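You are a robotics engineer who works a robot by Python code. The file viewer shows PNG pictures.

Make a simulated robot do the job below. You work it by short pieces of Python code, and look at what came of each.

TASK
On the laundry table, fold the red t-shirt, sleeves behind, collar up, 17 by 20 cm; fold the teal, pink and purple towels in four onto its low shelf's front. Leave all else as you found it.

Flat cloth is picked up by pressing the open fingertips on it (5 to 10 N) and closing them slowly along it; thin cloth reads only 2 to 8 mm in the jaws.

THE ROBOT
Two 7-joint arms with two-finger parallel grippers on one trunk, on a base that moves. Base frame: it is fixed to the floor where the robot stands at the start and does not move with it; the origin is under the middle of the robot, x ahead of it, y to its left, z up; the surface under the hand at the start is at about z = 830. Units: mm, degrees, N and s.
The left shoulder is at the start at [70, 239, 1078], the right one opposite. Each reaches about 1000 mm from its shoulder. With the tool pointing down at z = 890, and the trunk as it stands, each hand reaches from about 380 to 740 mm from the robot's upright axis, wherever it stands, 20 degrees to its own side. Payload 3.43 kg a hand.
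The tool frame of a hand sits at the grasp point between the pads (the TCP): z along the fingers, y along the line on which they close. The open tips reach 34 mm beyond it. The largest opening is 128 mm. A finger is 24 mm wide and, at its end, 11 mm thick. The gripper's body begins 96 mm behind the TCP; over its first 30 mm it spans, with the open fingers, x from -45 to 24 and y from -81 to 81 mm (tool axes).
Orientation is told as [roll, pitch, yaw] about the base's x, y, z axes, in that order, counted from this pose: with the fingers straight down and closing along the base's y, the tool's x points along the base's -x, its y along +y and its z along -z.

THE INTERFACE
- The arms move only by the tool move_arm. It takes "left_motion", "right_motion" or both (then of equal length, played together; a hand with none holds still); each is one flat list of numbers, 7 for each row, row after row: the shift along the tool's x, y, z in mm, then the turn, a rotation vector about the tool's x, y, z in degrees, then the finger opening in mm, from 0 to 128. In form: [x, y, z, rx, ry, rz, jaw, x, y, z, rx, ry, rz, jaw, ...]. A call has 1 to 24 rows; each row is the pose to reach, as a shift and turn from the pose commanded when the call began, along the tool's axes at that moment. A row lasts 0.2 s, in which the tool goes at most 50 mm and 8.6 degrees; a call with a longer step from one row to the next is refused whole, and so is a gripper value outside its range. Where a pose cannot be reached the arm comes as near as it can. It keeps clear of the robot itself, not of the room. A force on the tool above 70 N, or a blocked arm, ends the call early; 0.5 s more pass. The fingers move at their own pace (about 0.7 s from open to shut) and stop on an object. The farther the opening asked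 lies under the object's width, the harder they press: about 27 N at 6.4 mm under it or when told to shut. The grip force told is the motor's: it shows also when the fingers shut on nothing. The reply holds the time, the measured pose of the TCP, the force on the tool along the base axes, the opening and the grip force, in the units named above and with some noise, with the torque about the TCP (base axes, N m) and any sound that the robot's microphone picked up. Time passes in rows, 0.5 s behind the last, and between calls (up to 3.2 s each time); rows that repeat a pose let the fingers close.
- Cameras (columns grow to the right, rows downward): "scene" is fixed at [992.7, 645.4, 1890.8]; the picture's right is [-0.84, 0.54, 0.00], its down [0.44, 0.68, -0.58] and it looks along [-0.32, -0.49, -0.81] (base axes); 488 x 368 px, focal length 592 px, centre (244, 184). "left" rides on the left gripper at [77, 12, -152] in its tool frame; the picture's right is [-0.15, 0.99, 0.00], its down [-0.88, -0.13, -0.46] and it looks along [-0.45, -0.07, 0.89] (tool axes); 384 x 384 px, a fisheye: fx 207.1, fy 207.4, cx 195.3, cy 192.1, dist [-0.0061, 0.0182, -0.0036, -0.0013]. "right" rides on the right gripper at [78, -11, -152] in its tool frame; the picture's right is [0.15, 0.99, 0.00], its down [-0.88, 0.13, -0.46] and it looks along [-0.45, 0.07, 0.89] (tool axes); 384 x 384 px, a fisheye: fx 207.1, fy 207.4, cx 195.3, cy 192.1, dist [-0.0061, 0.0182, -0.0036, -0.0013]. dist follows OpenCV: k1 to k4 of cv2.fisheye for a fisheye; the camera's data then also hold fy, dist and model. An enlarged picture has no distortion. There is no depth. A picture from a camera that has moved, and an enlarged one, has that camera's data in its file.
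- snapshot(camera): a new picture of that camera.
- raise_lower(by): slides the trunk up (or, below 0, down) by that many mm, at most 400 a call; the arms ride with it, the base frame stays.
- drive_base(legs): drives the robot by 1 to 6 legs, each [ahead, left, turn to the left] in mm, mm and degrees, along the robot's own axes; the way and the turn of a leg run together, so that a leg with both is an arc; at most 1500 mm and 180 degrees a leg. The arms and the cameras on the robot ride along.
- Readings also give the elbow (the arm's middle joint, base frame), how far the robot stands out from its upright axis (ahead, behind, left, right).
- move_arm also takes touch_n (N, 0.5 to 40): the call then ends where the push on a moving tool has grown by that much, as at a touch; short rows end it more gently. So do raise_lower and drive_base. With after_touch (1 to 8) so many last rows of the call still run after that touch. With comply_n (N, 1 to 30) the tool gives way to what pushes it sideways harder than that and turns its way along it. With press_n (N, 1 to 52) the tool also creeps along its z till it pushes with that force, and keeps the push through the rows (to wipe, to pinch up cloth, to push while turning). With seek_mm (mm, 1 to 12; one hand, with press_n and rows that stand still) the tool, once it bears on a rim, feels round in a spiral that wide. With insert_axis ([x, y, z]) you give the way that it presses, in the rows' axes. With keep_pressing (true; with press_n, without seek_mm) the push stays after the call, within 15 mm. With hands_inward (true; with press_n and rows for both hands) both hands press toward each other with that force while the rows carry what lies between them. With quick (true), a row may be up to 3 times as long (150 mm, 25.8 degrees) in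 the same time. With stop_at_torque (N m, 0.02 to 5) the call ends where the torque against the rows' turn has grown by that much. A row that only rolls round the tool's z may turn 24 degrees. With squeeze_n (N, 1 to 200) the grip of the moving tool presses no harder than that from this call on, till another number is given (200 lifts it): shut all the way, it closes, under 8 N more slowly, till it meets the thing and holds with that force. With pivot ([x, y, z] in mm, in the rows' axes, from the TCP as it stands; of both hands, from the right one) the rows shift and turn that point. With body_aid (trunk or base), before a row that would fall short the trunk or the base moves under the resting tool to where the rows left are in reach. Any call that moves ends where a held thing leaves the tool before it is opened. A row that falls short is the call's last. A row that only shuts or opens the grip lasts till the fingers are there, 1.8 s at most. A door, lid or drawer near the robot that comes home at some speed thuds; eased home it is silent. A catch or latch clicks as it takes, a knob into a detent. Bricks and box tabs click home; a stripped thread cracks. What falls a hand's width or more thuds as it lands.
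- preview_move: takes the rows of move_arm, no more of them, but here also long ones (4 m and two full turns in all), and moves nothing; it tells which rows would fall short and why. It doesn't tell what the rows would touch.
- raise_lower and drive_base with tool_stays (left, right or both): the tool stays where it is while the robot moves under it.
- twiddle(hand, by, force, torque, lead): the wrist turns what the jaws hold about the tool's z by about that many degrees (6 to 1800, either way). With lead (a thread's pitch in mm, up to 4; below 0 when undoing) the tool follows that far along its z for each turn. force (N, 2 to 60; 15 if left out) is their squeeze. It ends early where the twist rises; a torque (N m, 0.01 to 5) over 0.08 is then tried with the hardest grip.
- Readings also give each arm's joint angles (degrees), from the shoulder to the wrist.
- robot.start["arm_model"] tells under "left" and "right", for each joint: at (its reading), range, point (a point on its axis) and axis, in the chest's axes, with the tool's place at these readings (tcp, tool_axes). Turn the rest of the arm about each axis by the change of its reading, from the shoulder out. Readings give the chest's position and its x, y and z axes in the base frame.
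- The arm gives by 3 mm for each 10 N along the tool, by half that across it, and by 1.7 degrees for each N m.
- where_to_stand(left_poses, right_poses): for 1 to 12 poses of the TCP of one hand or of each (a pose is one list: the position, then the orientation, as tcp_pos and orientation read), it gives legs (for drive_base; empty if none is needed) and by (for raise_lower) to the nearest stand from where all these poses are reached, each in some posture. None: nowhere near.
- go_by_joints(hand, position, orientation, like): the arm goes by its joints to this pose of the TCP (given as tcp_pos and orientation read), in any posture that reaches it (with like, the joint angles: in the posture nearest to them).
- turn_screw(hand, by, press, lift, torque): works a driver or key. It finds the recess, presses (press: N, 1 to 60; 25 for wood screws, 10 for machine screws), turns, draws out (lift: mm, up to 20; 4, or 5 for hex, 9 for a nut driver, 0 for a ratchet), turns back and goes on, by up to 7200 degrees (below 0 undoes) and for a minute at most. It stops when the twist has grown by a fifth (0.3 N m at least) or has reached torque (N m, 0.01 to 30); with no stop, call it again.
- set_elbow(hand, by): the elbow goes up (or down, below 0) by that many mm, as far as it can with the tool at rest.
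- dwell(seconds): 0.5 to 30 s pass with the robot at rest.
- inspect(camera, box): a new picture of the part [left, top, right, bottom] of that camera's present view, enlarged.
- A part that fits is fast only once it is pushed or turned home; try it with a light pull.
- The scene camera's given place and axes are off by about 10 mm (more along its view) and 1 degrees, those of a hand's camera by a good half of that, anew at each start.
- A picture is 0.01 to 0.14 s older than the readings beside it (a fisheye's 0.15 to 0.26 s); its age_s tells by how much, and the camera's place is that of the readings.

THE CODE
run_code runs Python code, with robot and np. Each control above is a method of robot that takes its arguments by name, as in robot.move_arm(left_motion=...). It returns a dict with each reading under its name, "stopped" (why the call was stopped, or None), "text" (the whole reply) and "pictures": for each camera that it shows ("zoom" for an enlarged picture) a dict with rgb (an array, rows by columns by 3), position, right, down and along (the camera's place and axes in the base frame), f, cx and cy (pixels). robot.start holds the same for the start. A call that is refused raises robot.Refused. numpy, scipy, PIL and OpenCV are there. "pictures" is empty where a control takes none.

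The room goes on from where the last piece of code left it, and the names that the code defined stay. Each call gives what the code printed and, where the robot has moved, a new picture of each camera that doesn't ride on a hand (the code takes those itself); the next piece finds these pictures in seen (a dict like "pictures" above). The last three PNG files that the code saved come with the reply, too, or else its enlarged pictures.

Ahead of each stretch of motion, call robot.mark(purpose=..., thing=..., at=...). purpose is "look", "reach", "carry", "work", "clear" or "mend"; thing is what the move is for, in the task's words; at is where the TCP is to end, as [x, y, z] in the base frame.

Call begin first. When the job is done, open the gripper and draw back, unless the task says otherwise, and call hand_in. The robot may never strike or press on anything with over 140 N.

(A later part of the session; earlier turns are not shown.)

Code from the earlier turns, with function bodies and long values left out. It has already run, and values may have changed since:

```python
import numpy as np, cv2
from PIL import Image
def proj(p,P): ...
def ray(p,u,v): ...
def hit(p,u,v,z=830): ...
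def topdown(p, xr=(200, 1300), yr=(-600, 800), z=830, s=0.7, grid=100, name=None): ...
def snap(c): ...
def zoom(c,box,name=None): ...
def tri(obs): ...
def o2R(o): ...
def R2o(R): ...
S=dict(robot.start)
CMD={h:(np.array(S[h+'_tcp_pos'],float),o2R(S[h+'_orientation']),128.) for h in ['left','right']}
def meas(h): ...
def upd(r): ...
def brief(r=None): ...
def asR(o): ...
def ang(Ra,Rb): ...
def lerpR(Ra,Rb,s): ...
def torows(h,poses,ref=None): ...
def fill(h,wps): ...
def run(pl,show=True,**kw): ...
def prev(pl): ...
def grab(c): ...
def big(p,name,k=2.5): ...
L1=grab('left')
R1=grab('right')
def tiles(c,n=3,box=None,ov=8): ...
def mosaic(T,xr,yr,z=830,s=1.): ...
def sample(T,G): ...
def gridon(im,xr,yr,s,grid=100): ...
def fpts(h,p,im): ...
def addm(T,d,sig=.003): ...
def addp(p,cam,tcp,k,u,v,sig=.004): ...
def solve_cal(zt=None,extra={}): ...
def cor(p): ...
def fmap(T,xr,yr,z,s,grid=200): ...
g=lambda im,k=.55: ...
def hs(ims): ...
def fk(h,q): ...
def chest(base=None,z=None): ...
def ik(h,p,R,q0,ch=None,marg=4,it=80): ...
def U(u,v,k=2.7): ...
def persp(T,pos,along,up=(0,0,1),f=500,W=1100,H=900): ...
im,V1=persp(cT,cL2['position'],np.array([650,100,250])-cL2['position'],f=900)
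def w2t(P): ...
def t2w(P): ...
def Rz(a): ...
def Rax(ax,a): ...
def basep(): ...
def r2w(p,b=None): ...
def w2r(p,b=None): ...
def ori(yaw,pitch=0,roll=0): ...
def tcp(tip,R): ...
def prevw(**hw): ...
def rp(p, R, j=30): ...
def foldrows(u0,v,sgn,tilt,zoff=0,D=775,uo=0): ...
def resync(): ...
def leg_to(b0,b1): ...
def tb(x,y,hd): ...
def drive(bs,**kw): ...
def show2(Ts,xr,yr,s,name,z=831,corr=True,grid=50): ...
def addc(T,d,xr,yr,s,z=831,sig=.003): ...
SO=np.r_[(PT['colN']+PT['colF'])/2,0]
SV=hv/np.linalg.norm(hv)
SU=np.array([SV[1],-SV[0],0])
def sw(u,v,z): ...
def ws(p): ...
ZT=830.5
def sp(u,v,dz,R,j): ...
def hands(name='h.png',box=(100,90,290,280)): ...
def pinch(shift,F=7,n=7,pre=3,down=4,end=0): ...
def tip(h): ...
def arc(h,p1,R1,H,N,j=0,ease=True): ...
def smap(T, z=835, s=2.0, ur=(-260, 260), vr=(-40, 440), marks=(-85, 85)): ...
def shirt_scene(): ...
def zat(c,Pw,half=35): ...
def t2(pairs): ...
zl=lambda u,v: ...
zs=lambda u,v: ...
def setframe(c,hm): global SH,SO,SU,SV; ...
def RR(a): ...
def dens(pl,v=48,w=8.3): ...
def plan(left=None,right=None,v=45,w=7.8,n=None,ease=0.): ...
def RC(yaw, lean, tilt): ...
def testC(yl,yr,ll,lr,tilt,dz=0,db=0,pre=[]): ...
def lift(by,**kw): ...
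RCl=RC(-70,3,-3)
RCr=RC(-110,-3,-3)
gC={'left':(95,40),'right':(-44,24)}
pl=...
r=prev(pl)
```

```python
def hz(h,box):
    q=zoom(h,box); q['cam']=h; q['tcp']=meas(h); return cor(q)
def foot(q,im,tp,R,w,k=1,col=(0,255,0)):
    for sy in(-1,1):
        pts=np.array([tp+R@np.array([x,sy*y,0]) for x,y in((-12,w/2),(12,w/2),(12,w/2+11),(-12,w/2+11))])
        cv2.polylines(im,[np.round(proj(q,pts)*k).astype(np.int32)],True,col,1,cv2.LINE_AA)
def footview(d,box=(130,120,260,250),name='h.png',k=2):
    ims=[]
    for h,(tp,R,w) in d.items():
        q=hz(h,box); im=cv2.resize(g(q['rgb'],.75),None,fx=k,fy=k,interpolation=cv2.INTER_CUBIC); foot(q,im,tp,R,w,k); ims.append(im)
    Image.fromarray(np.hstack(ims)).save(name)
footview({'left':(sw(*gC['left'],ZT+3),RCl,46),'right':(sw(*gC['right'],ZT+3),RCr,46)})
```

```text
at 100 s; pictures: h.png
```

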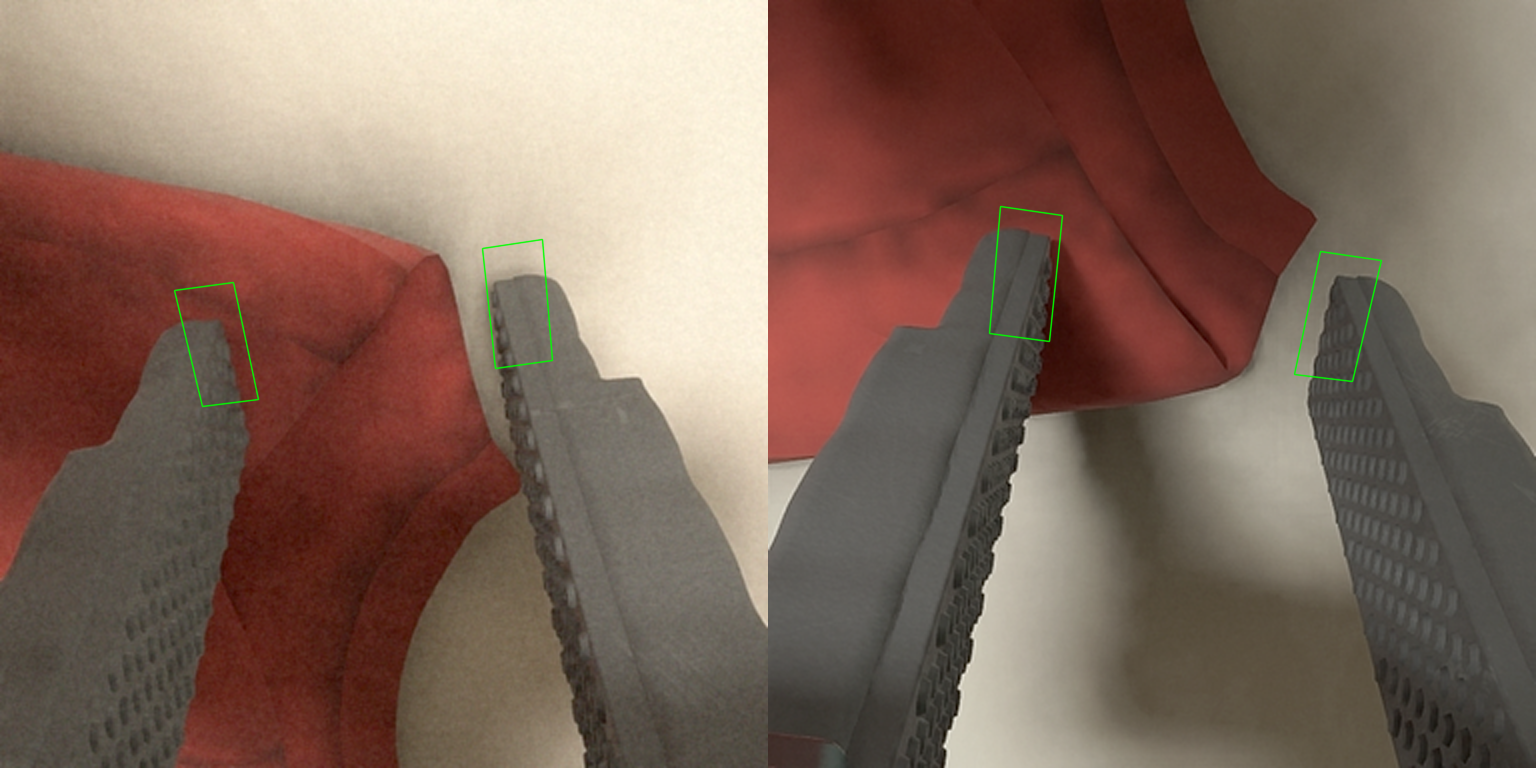

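```python
def cdir(R,ref):
    d=R[:,1].copy(); d[2]=0; d/=np.linalg.norm(d); return d if d@ref>0 else -d
dl=cdir(RCl,SV); dr=cdir(RCr,SV)
RCl2=Rax(np.cross([0,0,1],dl),-7)@RC(-70,2,0); RCr2=Rax(np.cross([0,0,1],dr),-7)@RC(-110,-2,0)
pL=sw(*gC['left'],ZT)-2*dl; pR=sw(*gC['right'],ZT)-2*dr
pl={'left':[(tcp(pL+[0,0,z],RCl2),RCl2,40) for z in(12,8)],'right':[(tcp(pR+[0,0,z],RCr2),RCr2,40) for z in(12,8)]}
robot.mark(purpose='work',thing='red t-shirt',at=[float(x) for x in pl['right'][-1][0]])
def pinch2(G,F=6,n=8,pre=3,last=7):
    # G: hand -> (tip point on the table, R, opening, shift while closing)
    pl={}
    for h,(p,R,j,d1) in G.items():
        P_=lambda x,w:(tcp(x,R),R,w); d1=np.asarray(d1,float)
        pl[h]=[P_(p+[0,0,9],j)]+[P_(p+[0,0,4],j)]*pre+[P_(p+[0,0,4]+d1*k/n,j+(last-j)*k/(n-1) if k<n else 0) for k in range(1,n+1)]+[P_(p+[0,0,4]+d1,0)]*2
    return run(pl,press_n=F)
pinch2({'left':(pL,RCl2,40,14*dl),'right':(pR,RCr2,40,14*dr)})
hands(box=(130,120,260,250))
```

```text
t 102.7 stopped: None
  left [978.6, 99.2, 867.3] [-7.4, -2.1, -157.3] F [0.0, -1.6, 5.0] w 6.7 g 3.1 q [84.5, 10.0, -105.6, 55.3, 102.8, -74.4, -26.0]
  right [844.2, 77.5, 868.2] [-7.7, 2.0, 162.2] F [-0.1, -1.3, 4.6] w 7.4 g 3.8 q [82.5, 9.9, -100.9, 49.6, -80.2, 78.0, -32.2]
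["left joints allow a turn about the tool's z of: [140.0, -200.0]", "right joints allow a turn about the tool's z of: [210.0, -130.0]"]
at 103 s; pictures: scene, h.png
```

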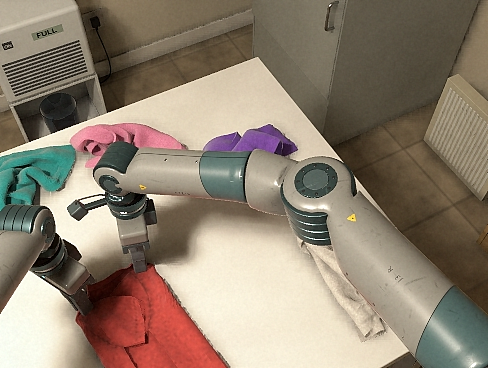

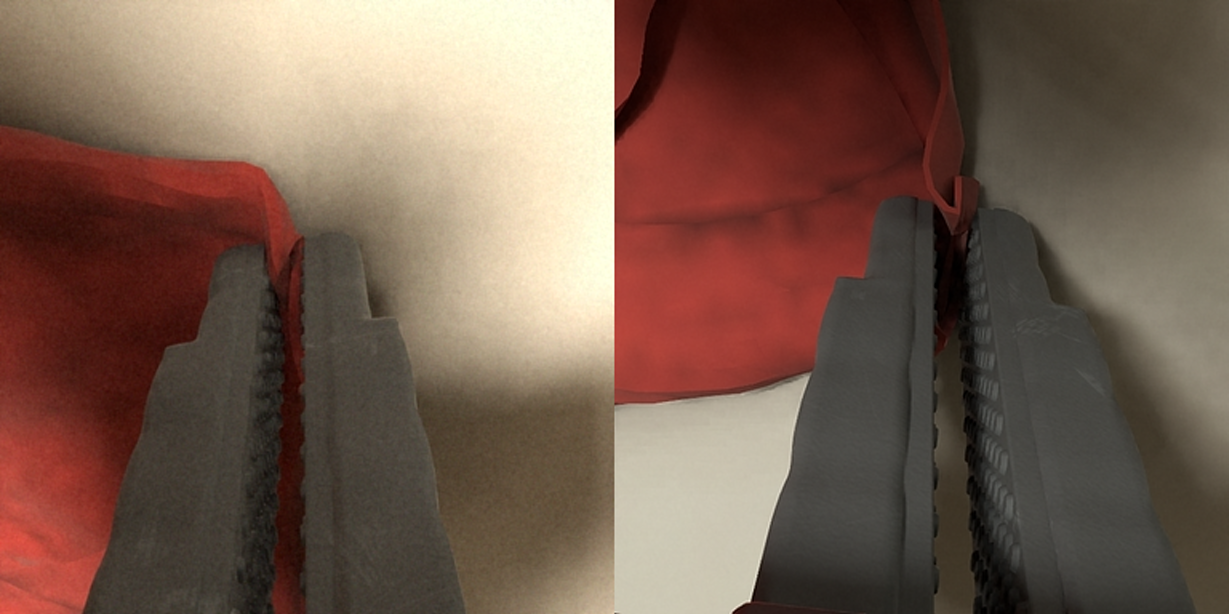

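```python
ul,vl=ws(tip('left')); ur_,vr=ws(tip('right')); print(ul,vl,ur_,vr)
pl=plan(left=[sp(ul,vl-6,12,RC(-72,3,-2),0),sp(ul+1,vl-100,22,RC(-78,5,23),0)],right=[sp(ur_,vr-6,12,RC(-108,-3,-2),0),sp(ur_-1,vr-100,22,RC(-102,-5,23),0)],v=20,ease=.5)
r=prev(pl)
if 'every row is in reach' in r:
    robot.mark(purpose='work',thing='red t-shirt',at=[float(x) for x in pl['right'][-1][0]])
    run(pl)
    a=smap(tiles('left',3,[0,40,300,280]),z=838,s=1.3,marks=(-62,108),vr=(-140,400),ur=(-150,200)); b=smap(tiles('right',3,[0,40,300,280]),z=838,s=1.3,marks=(-62,108),vr=(-140,400),ur=(-150,200))
    c=smap(shirt_scene(),s=1.3,z=838,marks=(-62,108),vr=(-140,400),ur=(-150,200))
    Image.fromarray(np.hstack([a,b,c])).save('a.png')
```

```text
90.26322388349934 50.35289403395863 -39.598975845866526 34.705053585548704
every row is in reach
t 104.5 stopped: None
  left [983.5, 17.3, 880.6] [21.4, -9.2, -168.0] F [0.0, 0.4, 1.0] w 3.7 g 27.1 q [87.7, 13.5, -111.5, 67.0, 77.5, -52.2, -15.7]
  right [846.0, -4.6, 881.3] [21.9, 8.8, 173.4] F [0.1, -0.2, 0.8] w 3.3 g 25.3 q [84.9, 14.8, -106.0, 63.2, -103.8, 54.0, -23.5]
["left joints allow a turn about the tool's z of: [150.0, -240.0]", "right joints allow a turn about the tool's z of: [200.0, -140.0]"]
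at 105 s; pictures: scene, a.png
```

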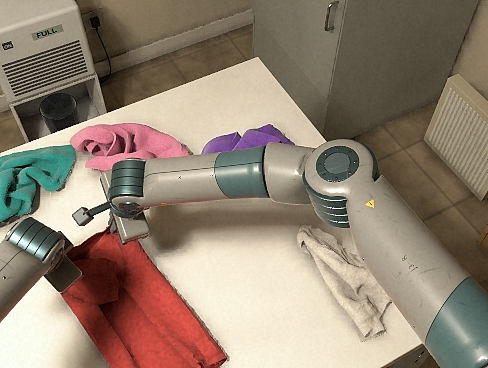

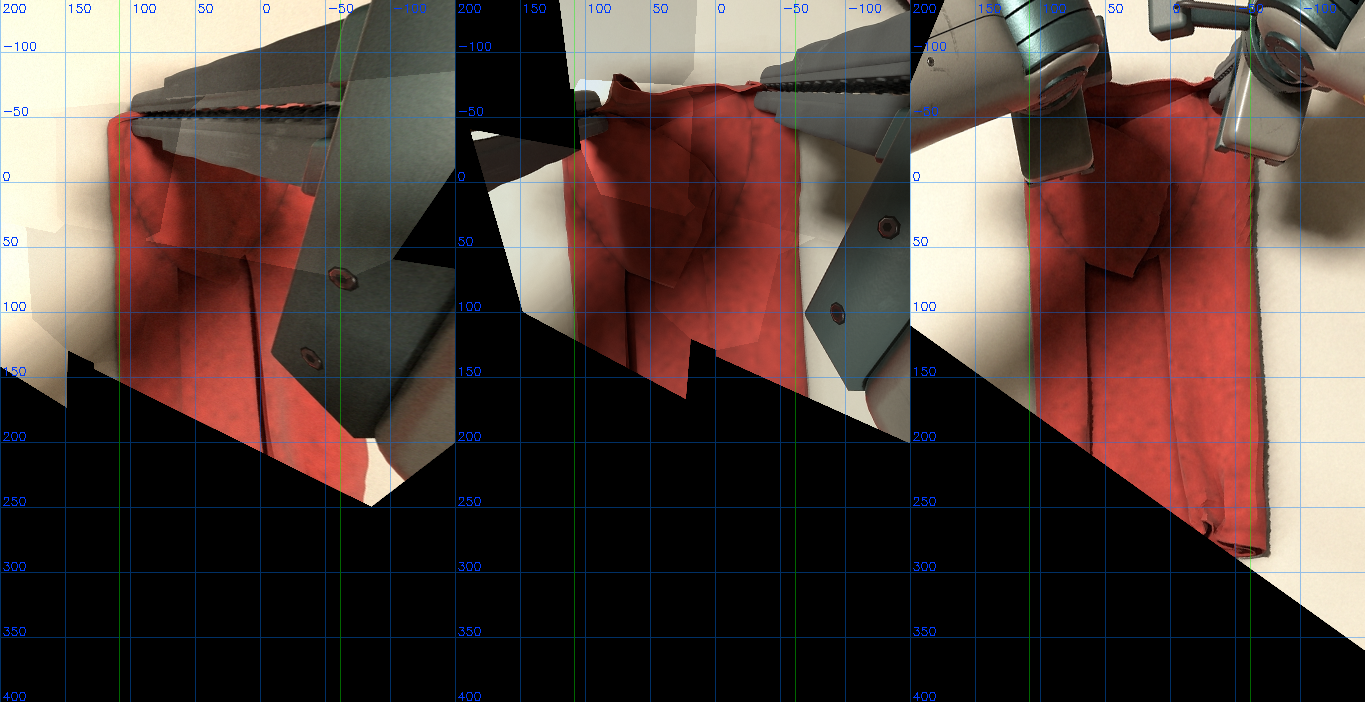

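```python
pl={'left':arc('left',sw(74,216,ZT+36),RC(-86,10,38),62,16),'right':arc('right',sw(-57,223,ZT+36),RC(-102,-10,38),66,16)}
r=prev(pl)
if 'every row is in reach' in r:
    robot.mark(purpose='work',thing='red t-shirt',at=[float(x) for x in pl['right'][-1][0]])
    run(pl)
    kw=dict(z=842,s=1.6,marks=(-75,97),vr=(20,380),ur=(-150,170))
    a=smap(tiles('left',3,[40,40,384,280]),**kw); b=smap(tiles('right',3,[40,40,384,280]),**kw)
    c=smap(shirt_scene(),**kw)
    Image.fromarray(np.hstack([a,b,c])).save('a.png')
    hands(box=(70,50,320,280))
```

```text
every row is in reach
t 108.3 stopped: None
  left [957.4, 289.7, 891.4] [37.5, -10.3, 179.6] F [-0.8, -0.9, 1.9] w 3.7 g 27.2 q [86.6, 22.8, -119.2, 129.5, 27.3, -77.9, 34.9]
  right [813.5, 290.4, 889.6] [36.4, 15.0, 178.9] F [-0.3, -1.4, 0.7] w 3.3 g 26.1 q [80.2, 35.5, -113.5, 133.8, -157.1, 76.8, 31.4]
["left joints allow a turn about the tool's z of: [240.0, -240.0]", "right joints allow a turn about the tool's z of: [190.0, -230.0]"]
at 110 s; pictures: scene, a.png, h.png
```

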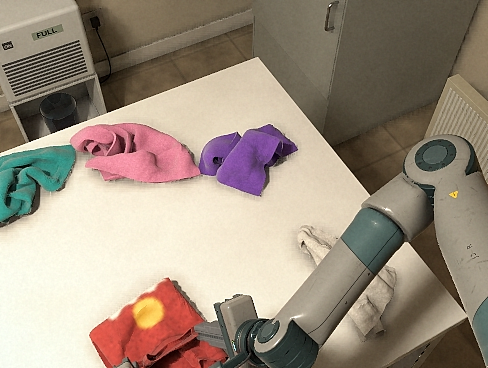

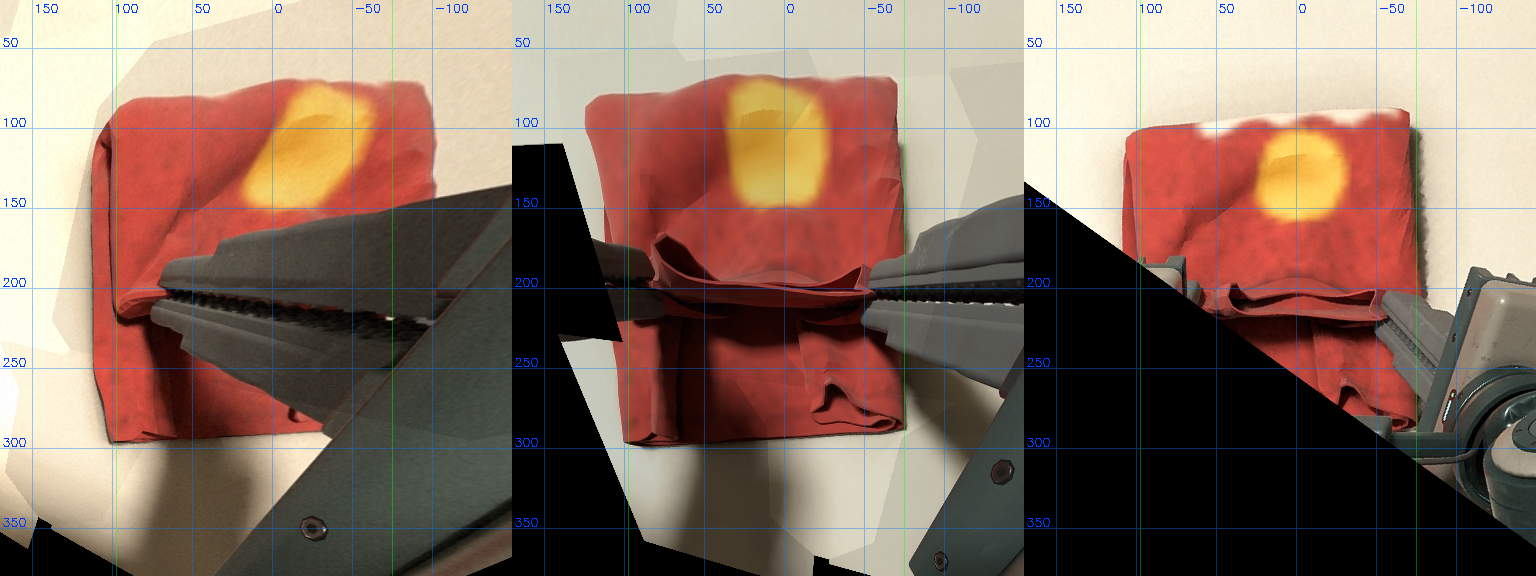

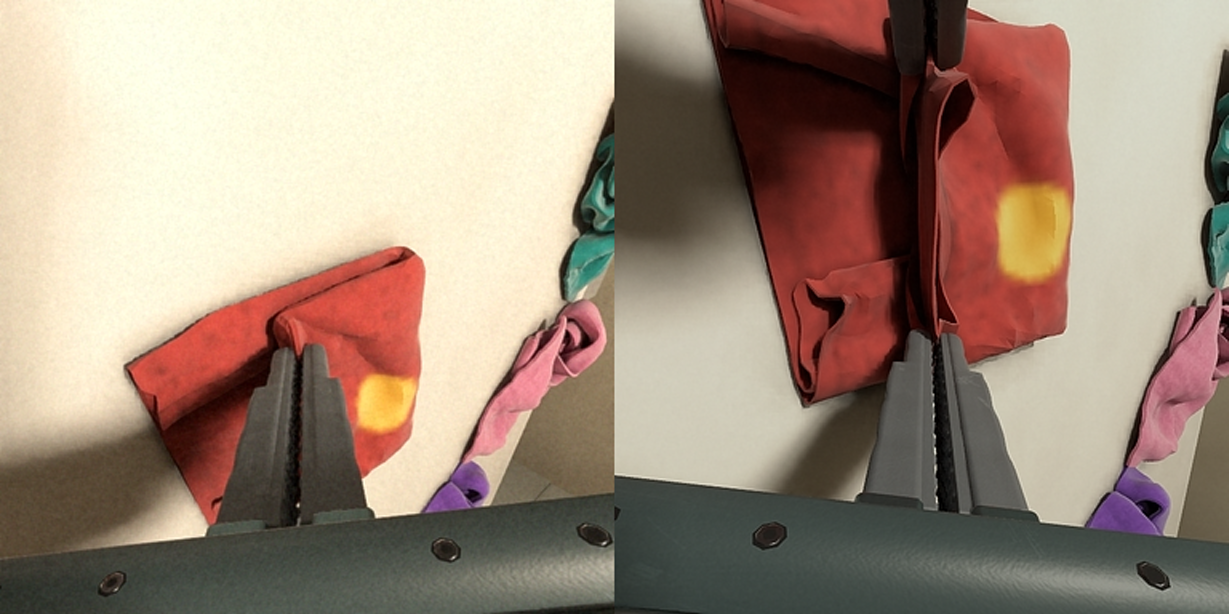

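```python
Rl=CMD['left'][1]; Rr_=CMD['right'][1]
def rel(u,v,R,s):
    return [sp(u,v+7,34,R,0),sp(u,v+14,31,R,0),sp(u,v+16,31,R,12),sp(u,v+20,31,R,17),sp(u,v+30,32,R,17),sp(u,v+42,35,R,17),sp(u,v+54,42,lerpR(R,s,.1),17),sp(u,v+62,62,lerpR(R,s,.25),18),sp(u,v+62,95,lerpR(R,s,.42),22),sp(u,v+50,130,lerpR(R,s,.6),26),sp(u,v+30,160,lerpR(R,s,.78),30),sp(u,v+10,185,lerpR(R,s,.95),34)]
L=rel(76,216,Rl,RC(-86,6,0)); R_=rel(-56,223,Rr_,RC(-102,-6,0))
for k in range(8,12):
    L[k]=(L[k][0]+SU*12*(k-7),)+L[k][1:]; R_[k]=(R_[k][0]-SU*16*(k-7),)+R_[k][1:]
pl={'left':L,'right':R_}
r=prev(pl)
if 'every row is in reach' in r:
    robot.mark(purpose='clear',thing='red t-shirt',at=[float(x) for x in pl['right'][-1][0]])
    run(dens(pl))
    kw=dict(z=845,s=1.6,marks=(-75,97),vr=(20,380),ur=(-150,170))
    a=smap(tiles('left',3,[40,40,384,280]),**kw); b=smap(tiles('right',3,[40,0,384,280]),**kw)
    c=smap(shirt_scene(),**kw)
    Image.fromarray(np.hstack([a,b,c])).save('a.png')
    hands(box=(50,10,340,280))
```

```text
every row is in reach
!! off/stop at chunk 0 of 12
t 113.6 stopped: None
  left [1005.1, 281.0, 1047.1] [1.1, -6.3, -173.6] F [-1.3, -0.2, 0.2] w 34.4 g 0.0 q [105.7, 31.2, -105.0, 113.6, 99.1, -72.3, -5.5]
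  right [753.8, 278.3, 1045.1] [0.7, 6.5, 170.9] F [0.2, 0.2, 0.3] w 34.4 g 0.0 q [102.2, 41.9, -100.6, 117.4, -83.5, 77.1, -4.8]
["left joints allow a turn about the tool's z of: [160.0, -180.0]", "right joints allow a turn about the tool's z of: [180.0, -160.0]"]
at 114 s; pictures: scene, a.png, h.png
```

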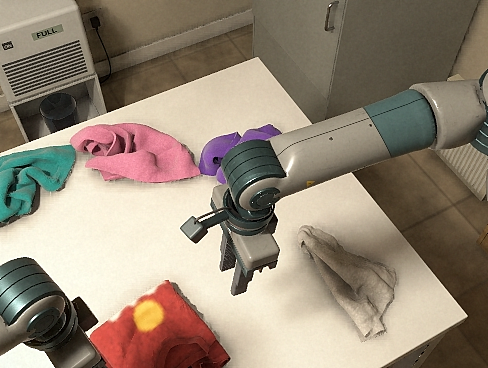

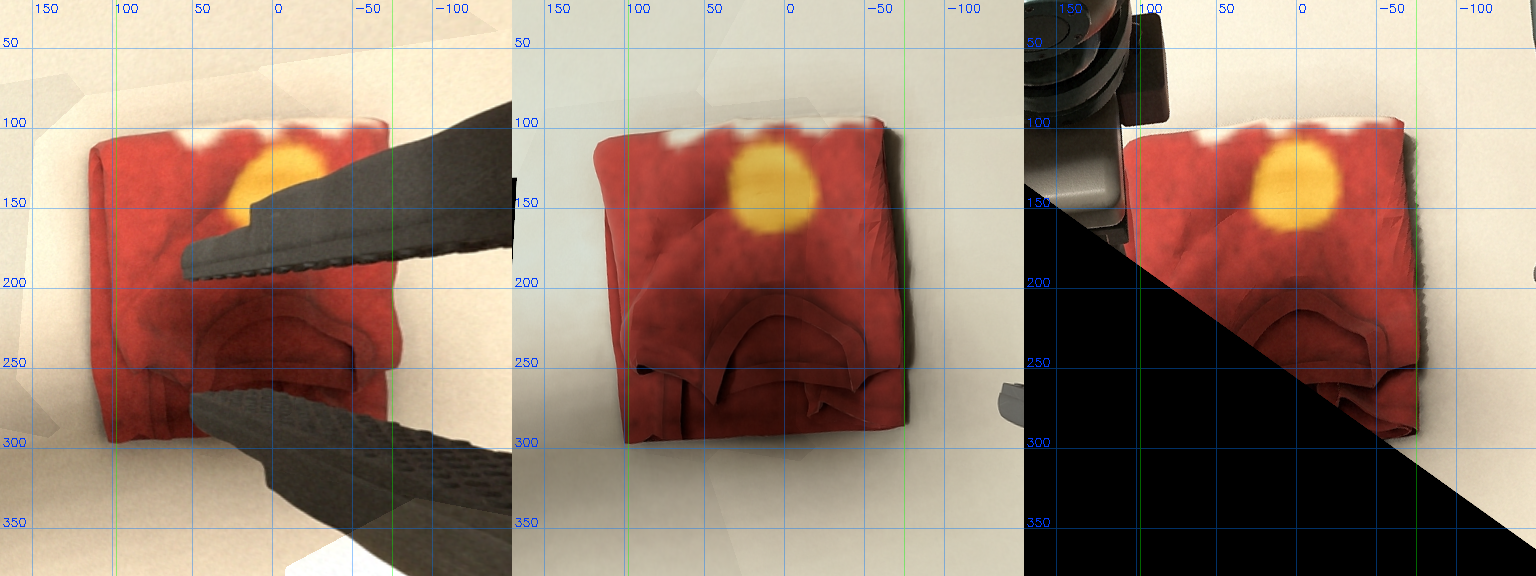

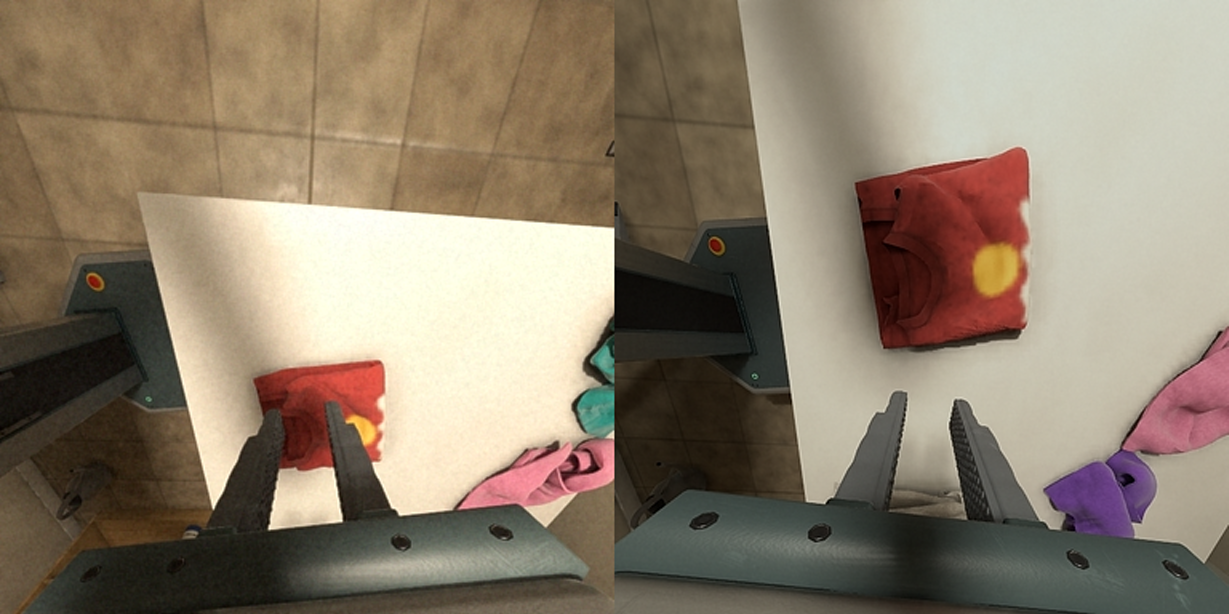

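```python
def redmask(im):
    im=im.astype(float); r,gg,b=im[...,0],im[...,1],im[...,2]
    return ((r>1.7*gg)&(r>1.7*b)&(r>25))|((r>1.6*b)&(gg>1.4*b)&(r>150))
Zs=[zat('left',sw(20,195,840),60),zat('right',sw(20,195,840),75)]
us=np.arange(-110,140,1.); vs=np.arange(70,320,1.); UU,VV=np.meshgrid(us,vs)
from scipy import ndimage as ndi
ms=[ndi.binary_fill_holes(ndi.binary_closing(redmask(z['rgb']),iterations=6)) for z in Zs]
for z in(3,7,12,18,25,32):
    G=SO+UU[...,None]*SU+VV[...,None]*SV+[0,0,ZT+z]
    out=[]
    for q,m in zip(Zs,ms):
        uv=proj(q,G).astype(np.float32); M=cv2.remap(m.astype(np.uint8),uv[...,0]-.5,uv[...,1]-.5,cv2.INTER_NEAREST)>0
        out.append([(us[M[int(v-70)]].min(),us[M[int(v-70)]].max()) for v in(120,160,230,280)])
    print(z,'L',[tuple(map(int,o)) for o in out[0]],'R',[tuple(map(int,o)) for o in out[1]])
print([ws(z['position']).round() for z in Zs])
Image.fromarray(cv2.resize(hs([g(z['rgb'],.8) for z in Zs]),None,fx=2,fy=2,interpolation=cv2.INTER_CUBIC)).save('a.png')
```

```text
3 L [(-56, 110), (12, 110), (-90, 109), (-81, 102)] R [(-65, 124), (-69, 117), (-76, 113), (-76, 107)]
7 L [(-55, 112), (12, 111), (-87, 110), (-77, 103)] R [(-63, 121), (-69, 115), (-76, 111), (-76, 105)]
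12 L [(-55, 113), (13, 113), (-82, 112), (-73, 105)] R [(-64, 119), (-69, 112), (-76, 108), (-76, 102)]
18 L [(-55, 115), (17, 115), (-77, 114), (-68, 106)] R [(-62, 116), (-69, 109), (-76, 105), (-75, 99)]
25 L [(-54, 117), (21, 117), (-71, 116), (-62, 109)] R [(-63, 112), (-68, 106), (-74, 102), (-75, 96)]
32 L [(-52, 118), (25, 119), (-64, 118), (-54, 111)] R [(-64, 108), (-68, 102), (-74, 98), (-75, 92)]
[array([222., 222.]), array([-70., 239.])]
at 114 s; pictures: a.png
```

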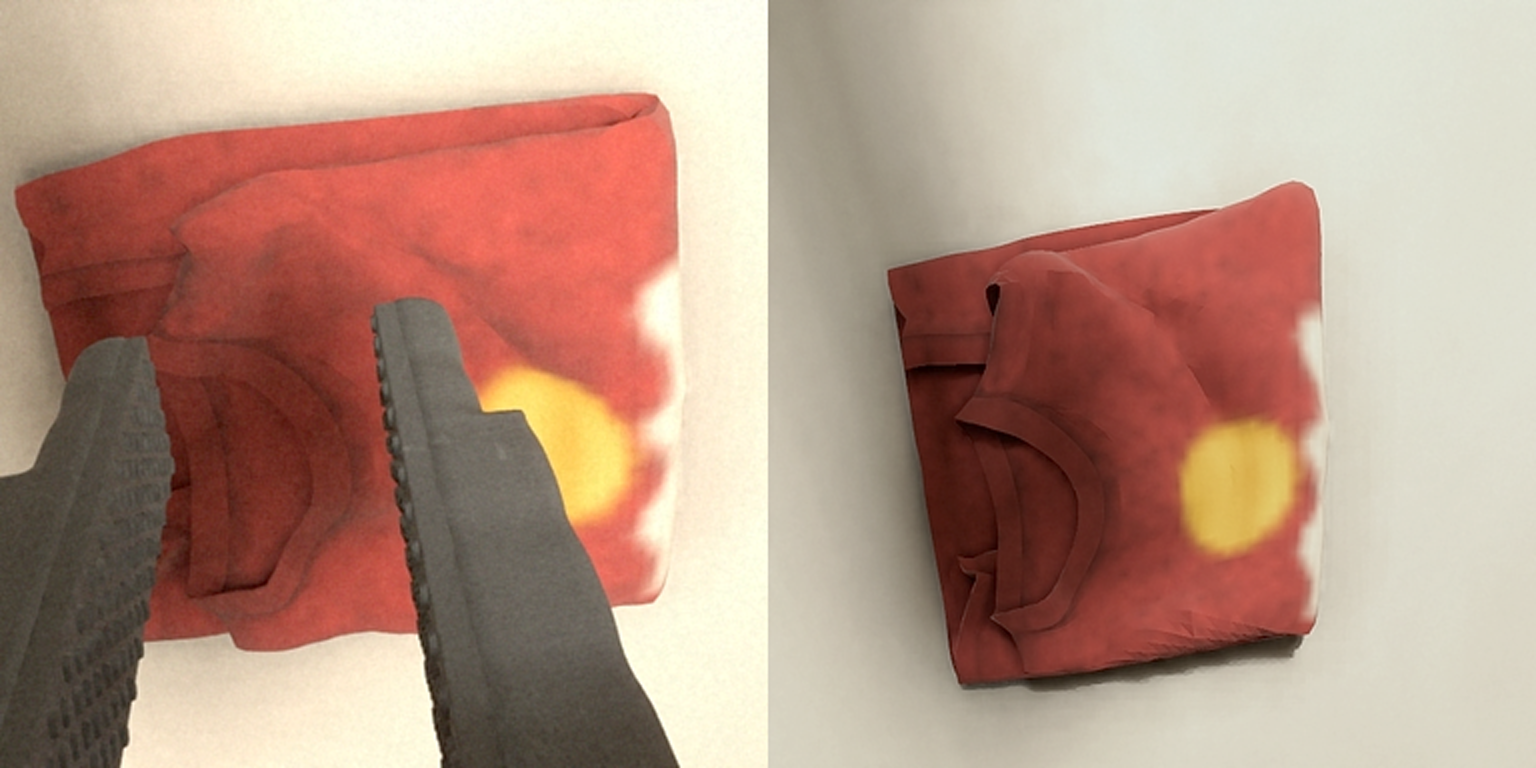

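```python
pl=plan(right=[([690,480,1030],ori(-140,-5),60),([600,610,920],ori(-95,-18),100),([580,600,790],ori(-75,-30),128)])
r=prev(pl)
if 'every row is in reach' in r:
    robot.mark(purpose='look',thing="laundry table's low shelf",at=[580,600,790])
    run(pl)
    TR5=tiles('right',3,[40,40,350,290]); R5=grab('right'); cT=[cor(p) for p in TR5]
    im,V5=persp(cT,cT[0]['position'],np.array([720,120,300])-cT[0]['position'],f=800,W=1200,H=850); Image.fromarray(g(im,.8)).save('a.png')
    xr=(250,1250); yr=(-400,600)
    Image.fromarray(gridon(g(mosaic(cT,xr,yr,300,1.),.8),xr,yr,1.)).save('b.png')
```

```text
right hand would fall short: row 6, 7, 8, 9, 10, 11, 12, 13, 14, 15, 16, 17 (row 6: joint 4 at its end (1 is at the shoulder); short by 25.0 mm and 6.0 degrees; the last pose is in reach with the trunk moved by 50.0 mm; with body_aid the robot looks for a place from which the rows are in reach)
at 114 s; pictures: scene
```

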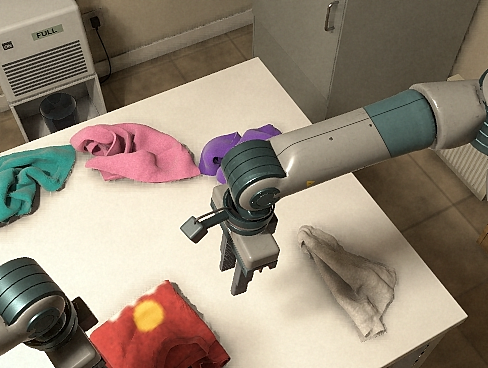

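```python
for wp in ([([560,380,1010],ori(-140,-5),60),([440,580,930],ori(-105,-12),100),([500,610,770],ori(-75,-27),128)],
           [([520,360,1000],ori(-140,-2),60),([380,580,900],ori(-110,-8),100),([470,620,740],ori(-75,-25),128)]):
    pl=plan(right=wp); r=prev(pl)
    if 'every row is in reach' in r: break
if 'every row is in reach' in r:
    robot.mark(purpose='look',thing="laundry table's low shelf",at=wp[-1][0])
    run(pl)
    TR5=tiles('right',3,[40,40,350,290]); R5=grab('right'); cT=[cor(p) for p in TR5]
    im,V5=persp(cT,cT[0]['position'],np.array([720,120,300])-cT[0]['position'],f=800,W=1200,H=850); Image.fromarray(g(im,.8)).save('a.png')
    xr=(250,1250); yr=(-400,600)
    Image.fromarray(gridon(g(mosaic(cT,xr,yr,300,1.),.8),xr,yr,1.)).save('b.png')
```

```text
right hand would fall short: row 10, 11, 12, 13, 14, 15, 16, 17, 18, 19 (row 10: joint 4 at its end (1 is at the shoulder); short by 22.0 mm and 3.0 degrees; another posture of the arm reaches the last pose; with body_aid the robot looks for a place from which the rows are in reach)
right hand would fall short: row 19, 20 (row 19: joint 3, 5 at its end (1 is at the shoulder); short by 16.0 mm and 3.0 degrees; another posture of the arm reaches the last pose; with body_aid the robot looks for a place from which the rows are in reach)
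at 114 s; pictures: scene
```

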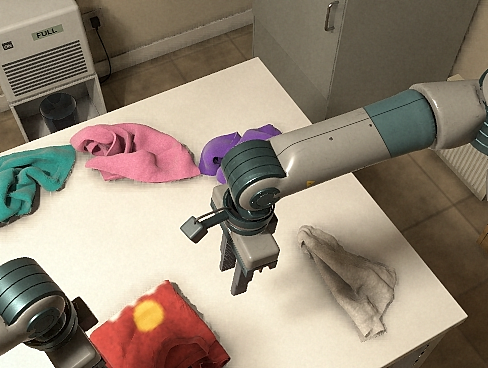

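```python
for wp in ([([480,340,1010],ori(-140,0),60),([280,370,930],ori(-105,-5),100),([245,380,740],ori(-80,-18),128)],
           [([480,340,1010],ori(-150,0),60),([280,370,930],ori(-120,-5),100),([245,380,760],ori(-95,-15,15),128)]):
    pl=plan(right=wp); r=prev(pl)
    if 'every row is in reach' in r: break
if 'every row is in reach' in r:
    robot.mark(purpose='look',thing="laundry table's low shelf",at=wp[-1][0])
    run(pl)
    TR5=tiles('right',3,[100,20,384,290]); R5=grab('right'); cT=[cor(p) for p in TR5]
    im,V5=persp(cT,cT[0]['position'],np.array([560,50,300])-cT[0]['position'],f=800,W=1200,H=850); Image.fromarray(g(im,.8)).save('a.png')
    xr=(250,1250); yr=(-400,600)
    Image.fromarray(gridon(g(mosaic(cT,xr,yr,300,1.),.8),xr,yr,1.)).save('b.png')
```

```text
right hand would fall short: row 17, 18 (row 17: joint 7 at its end (1 is at the shoulder); short by 20.0 mm and 3.0 degrees; another posture of the arm reaches the last pose; with body_aid the robot looks for a place from which the rows are in reach)
right hand would fall short: row 16, 17 (row 16: joint 3, 7 at its end (1 is at the shoulder); short by 12.0 mm and 2.0 degrees; another posture of the arm reaches the last pose; with body_aid the robot looks for a place from which the rows are in reach)
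at 114 s; pictures: scene
```

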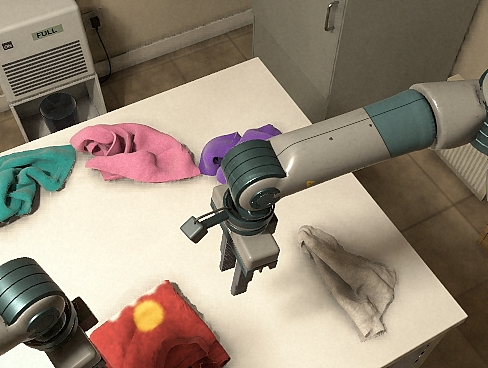

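```python
for wp in ([([480,340,1010],ori(-150,0),60),([280,370,930],ori(-125,-5),100),([230,380,800],ori(-103,-15,12),128)],
           [([480,340,1010],ori(-150,0),60),([280,370,930],ori(-130,-5),100),([230,380,800],ori(-110,-15,10),128)]):
    pl=plan(right=wp); r=prev(pl)
    if 'every row is in reach' in r: break
if 'every row is in reach' in r:
    robot.mark(purpose='look',thing="laundry table's low shelf",at=wp[-1][0])
    run(pl)
    TR5=tiles('right',3,[100,20,384,290]); R5=grab('right'); cT=[cor(p) for p in TR5]
    im,V5=persp(cT,cT[0]['position'],np.array([560,50,300])-cT[0]['position'],f=800,W=1200,H=850); Image.fromarray(g(im,.8)).save('a.png')
    xr=(250,1250); yr=(-400,600)
    Image.fromarray(gridon(g(mosaic(cT,xr,yr,300,1.),.8),xr,yr,1.)).save('b.png')
```

```text
right hand would fall short: row 16 (row 16: joint 3, 7 at its end (1 is at the shoulder); short by 11.0 mm and 2.0 degrees; another posture of the arm reaches the last pose; with body_aid the robot looks for a place from which the rows are in reach)
every row is in reach
t 117.2 stopped: None
  left [1004.4, 280.8, 1047.0] [1.1, -6.2, -173.7] F [-0.2, 0.2, -0.3] w 34.4 g 0.0 q [105.9, 31.3, -105.2, 113.4, 99.3, -72.1, -5.9]
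  right [228.9, 379.9, 800.5] [9.7, -15.2, -110.0] F [0.3, -0.5, 0.6] w 127.6 g 0.1 q [87.3, 92.5, -124.0, 92.9, -86.5, 35.6, -162.7]
["right joints allow a turn about the tool's z of: [330.0, -10.0]"]
at 117 s; pictures: scene, a.png, b.png
```

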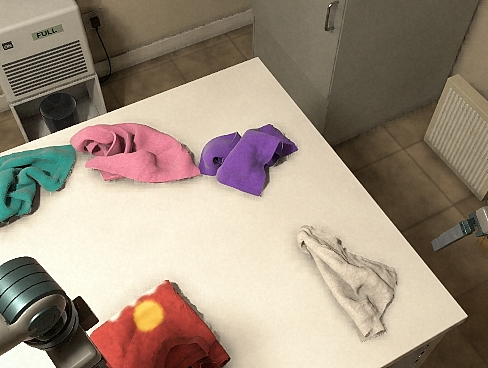

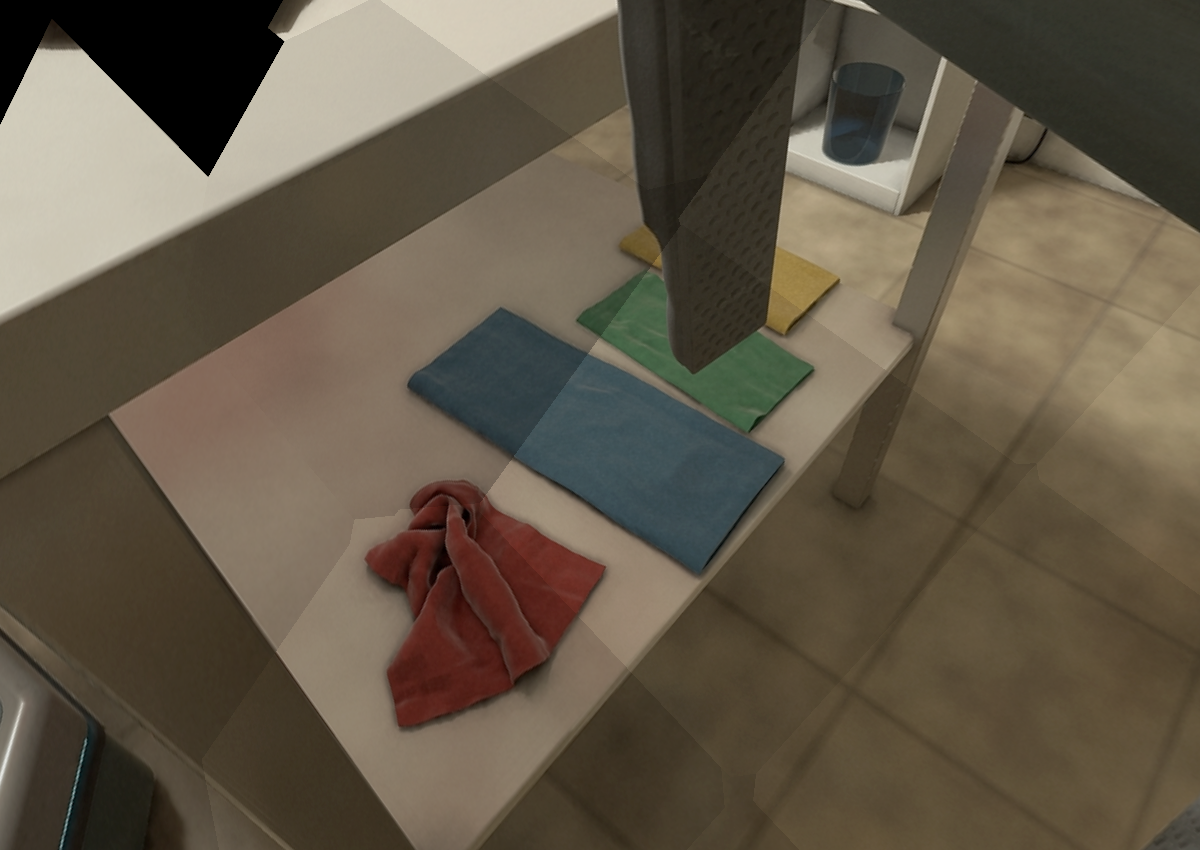

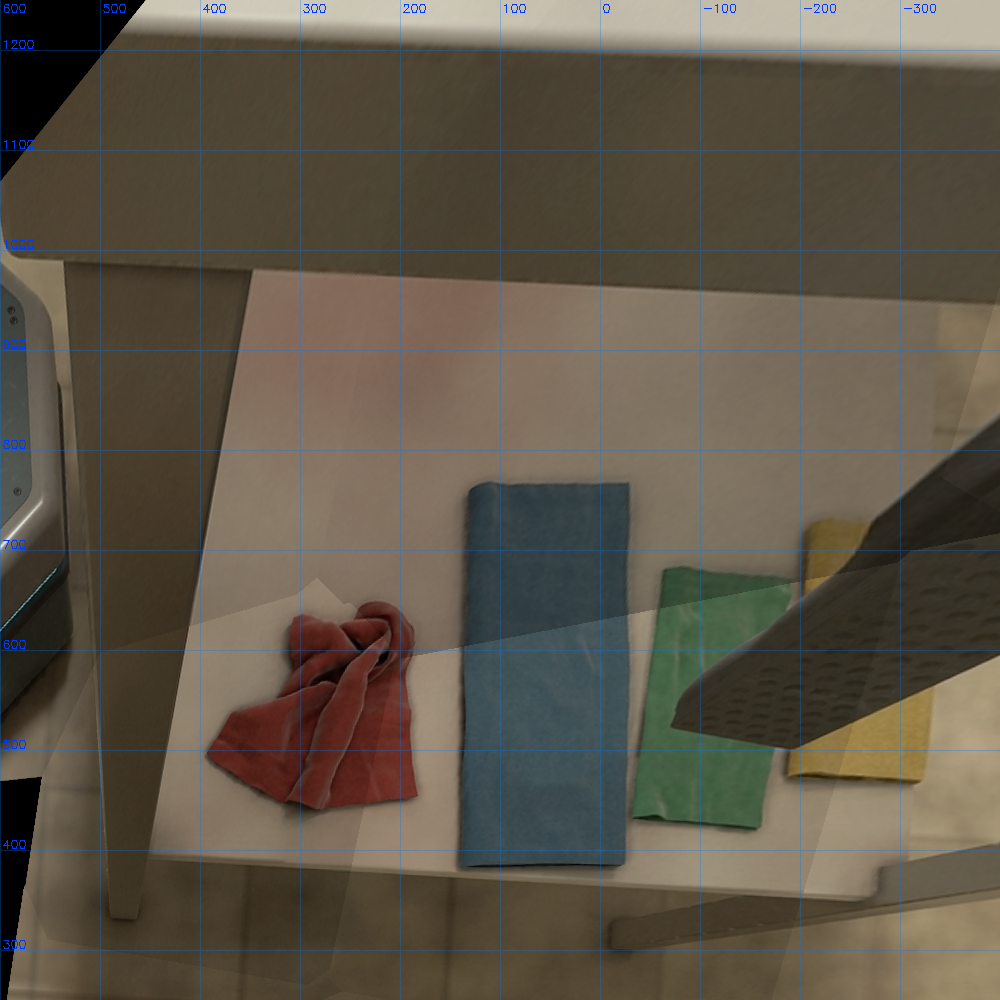

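```python
cR1=cor(R1); cL1=cor(L1)
print('sink legs',[hit(cR1,u/2.5,v/2.5,0).round()[:2].tolist() for u,v in[(298,208),(311,309),(188,204)]])
print('dehum',[hit(cR1,u/2.5,v/2.5,0).round()[:2].tolist() for u,v in[(213,52)]],'washer',hit(cR1,322/2.5,347/2.5,0).round())
print('cabinet',[hit(cL1,u/2.5,v/2.5,0).round()[:2].tolist() for u,v in[(713,313),(677,388)]])
cV1=V1
for n,a,b in(('blue far-left',(474,434),(408,386)),('blue near-left',(798,473),(703,573)),('blue near-right',(795,376),(783,459)),('blue far-right',(498,345),(501,308)),('red',(690,657),(399,725))):
    print(n,tri([(V1,*a),(V5,*b)]))
print(w2t(hit(V5,913,343,305)).round(),w2t(hit(V5,478,845,305)).round(),w2t(hit(V5,862,508,0)).round(),w2t(hit(V5,832,494,0)).round())
```

```text
sink legs [[1427.0, -813.0], [1931.0, -855.0], [1403.0, -1219.0]]
dehum [[869.0, -973.0]] washer [2180. -852.    0.]
cabinet [[1973.0, 1205.0], [2530.0, 1163.0]]
blue far-left (array([730.93701969, 150.8343326 , 329.04301928]), [4.2, 4.2])
blue near-left (array([372.54484629, 154.03503992, 318.94979191]), [7.2, 7.2])
blue near-right (array([371.88489369,  22.92149309, 343.28421165]), [8.3, 8.3])
blue far-right (array([724.63625958,  13.42811934, 342.27582158]), [5.0, 5.0])
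red (array([485.994319  , 398.48866472, 320.9640253 ]), [3.5, 3.5])
[-370. -365.  305.] [-383.  313.  305.] [-387. -368.    0.] [-343. -362.    0.]
at 117 s; pictures: none, as the robot has not moved
```

```python
def rw(p,yaw=0,pitch=0,roll=0,j=None): return (r2w(p),ori(basep()[2]+yaw,pitch,roll),j)
pl=plan(right=[([255,360,960],ori(-112,-8,5),110),([480,260,1080],ori(-104,0),80),rw([620,-90,1110],-5,0,0,44)],left=[rw([470,200,1090],0,0,0,44)])
r=prev(pl)
if 'every row is in reach' in r:
    BF=tb(840,-250,-180)
    robot.mark(purpose='reach',thing='teal towel',at=[float(x) for x in r2w([470,200,1090],BF)])
    run(pl)
    drive([tb(385,765,-90),tb(790,385,-180),BF])
    TLt=tiles('left',3,[40,20,384,280]); TRt=tiles('right',3,[40,20,384,280]); TSt=tiles('scene',3)
    xr=(380,1200); yr=(-420,400)
    def fview(T,xr,yr,s,z=835,grid=50):
        im=mosaic([cor(p) for p in T],xr,yr,z,s)[::-1,::-1].copy(); H,W=im.shape[:2]; ov=im.copy()
        xs=range(int(np.ceil(xr[0]/grid))*grid,int(xr[1])+1,grid); ys=range(int(np.ceil(yr[0]/grid))*grid,int(yr[1])+1,grid)
        for x in xs: r_=int((x-xr[0])*s); cv2.line(ov,(0,r_),(W,r_),(0,120,255),1)
        for y in ys: c=int((y-yr[0])*s); cv2.line(ov,(c,0),(c,H),(0,120,255),1)
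        im=cv2.addWeighted(ov,.25,im,.75,0)
        for x in xs: cv2.putText(im,str(x),(2,int((x-xr[0])*s)-2),0,.4,(0,60,255),1)
        for y in ys: cv2.putText(im,str(y),(int((y-yr[0])*s)+2,12),0,.4,(0,60,255),1)
        return im
    xr=(780,1180); yr=(-420,-60)
    Image.fromarray(np.hstack([fview(T,xr,yr,2) for T in(TLt,TRt)])).save('a.png')
    hands(box=(30,10,360,280))
```

```text
every row is in reach
t 122.4 stopped: None
  left [1115.0, 356.5, 1088.1] [0.0, 0.1, -88.3] F [-0.3, -0.1, -1.2] w 43.7 g 0.0 q [119.0, 43.9, -112.8, 127.4, 105.4, -76.4, 77.4]
  right [830.3, 196.9, 1110.8] [-0.1, -0.1, -93.3] F [0.1, 0.3, -0.5] w 44.4 g 0.1 q [103.1, 24.8, -93.9, 93.4, -78.4, 90.9, -106.6]
["left joints allow a turn about the tool's z of: [250.0, -110.0]", "right joints allow a turn about the tool's z of: [300.0, -60.0]"]
legs [[3.8, 291.4, -6.4], [-19.6, 616.5, -90.0], [-50.0, 635.0, 0.0]]
t 131.5 stopped: None
  left [1087.6, -410.5, 1088.8] [0.1, 0.1, 176.1] F [0.2, 0.3, -0.4] w 43.7 g 0.1 q [119.0, 43.8, -112.7, 127.3, 105.4, -76.4, 77.4]
  right [955.8, -111.8, 1110.5] [0.0, -0.1, 171.1] F [0.1, 0.1, -0.1] w 44.4 g 0.0 q [103.0, 24.8, -93.9, 93.3, -78.5, 90.9, -106.7]
base [1570.2, -241.0, 176.4] want [1564.9 -238.4 -184.5] table frame [ 846. -252.    0.] out [670.0, 300.0, 590.0, 460.0]
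['cut short: leg 2']
at 131 s; pictures: scene, a.png, h.png
```

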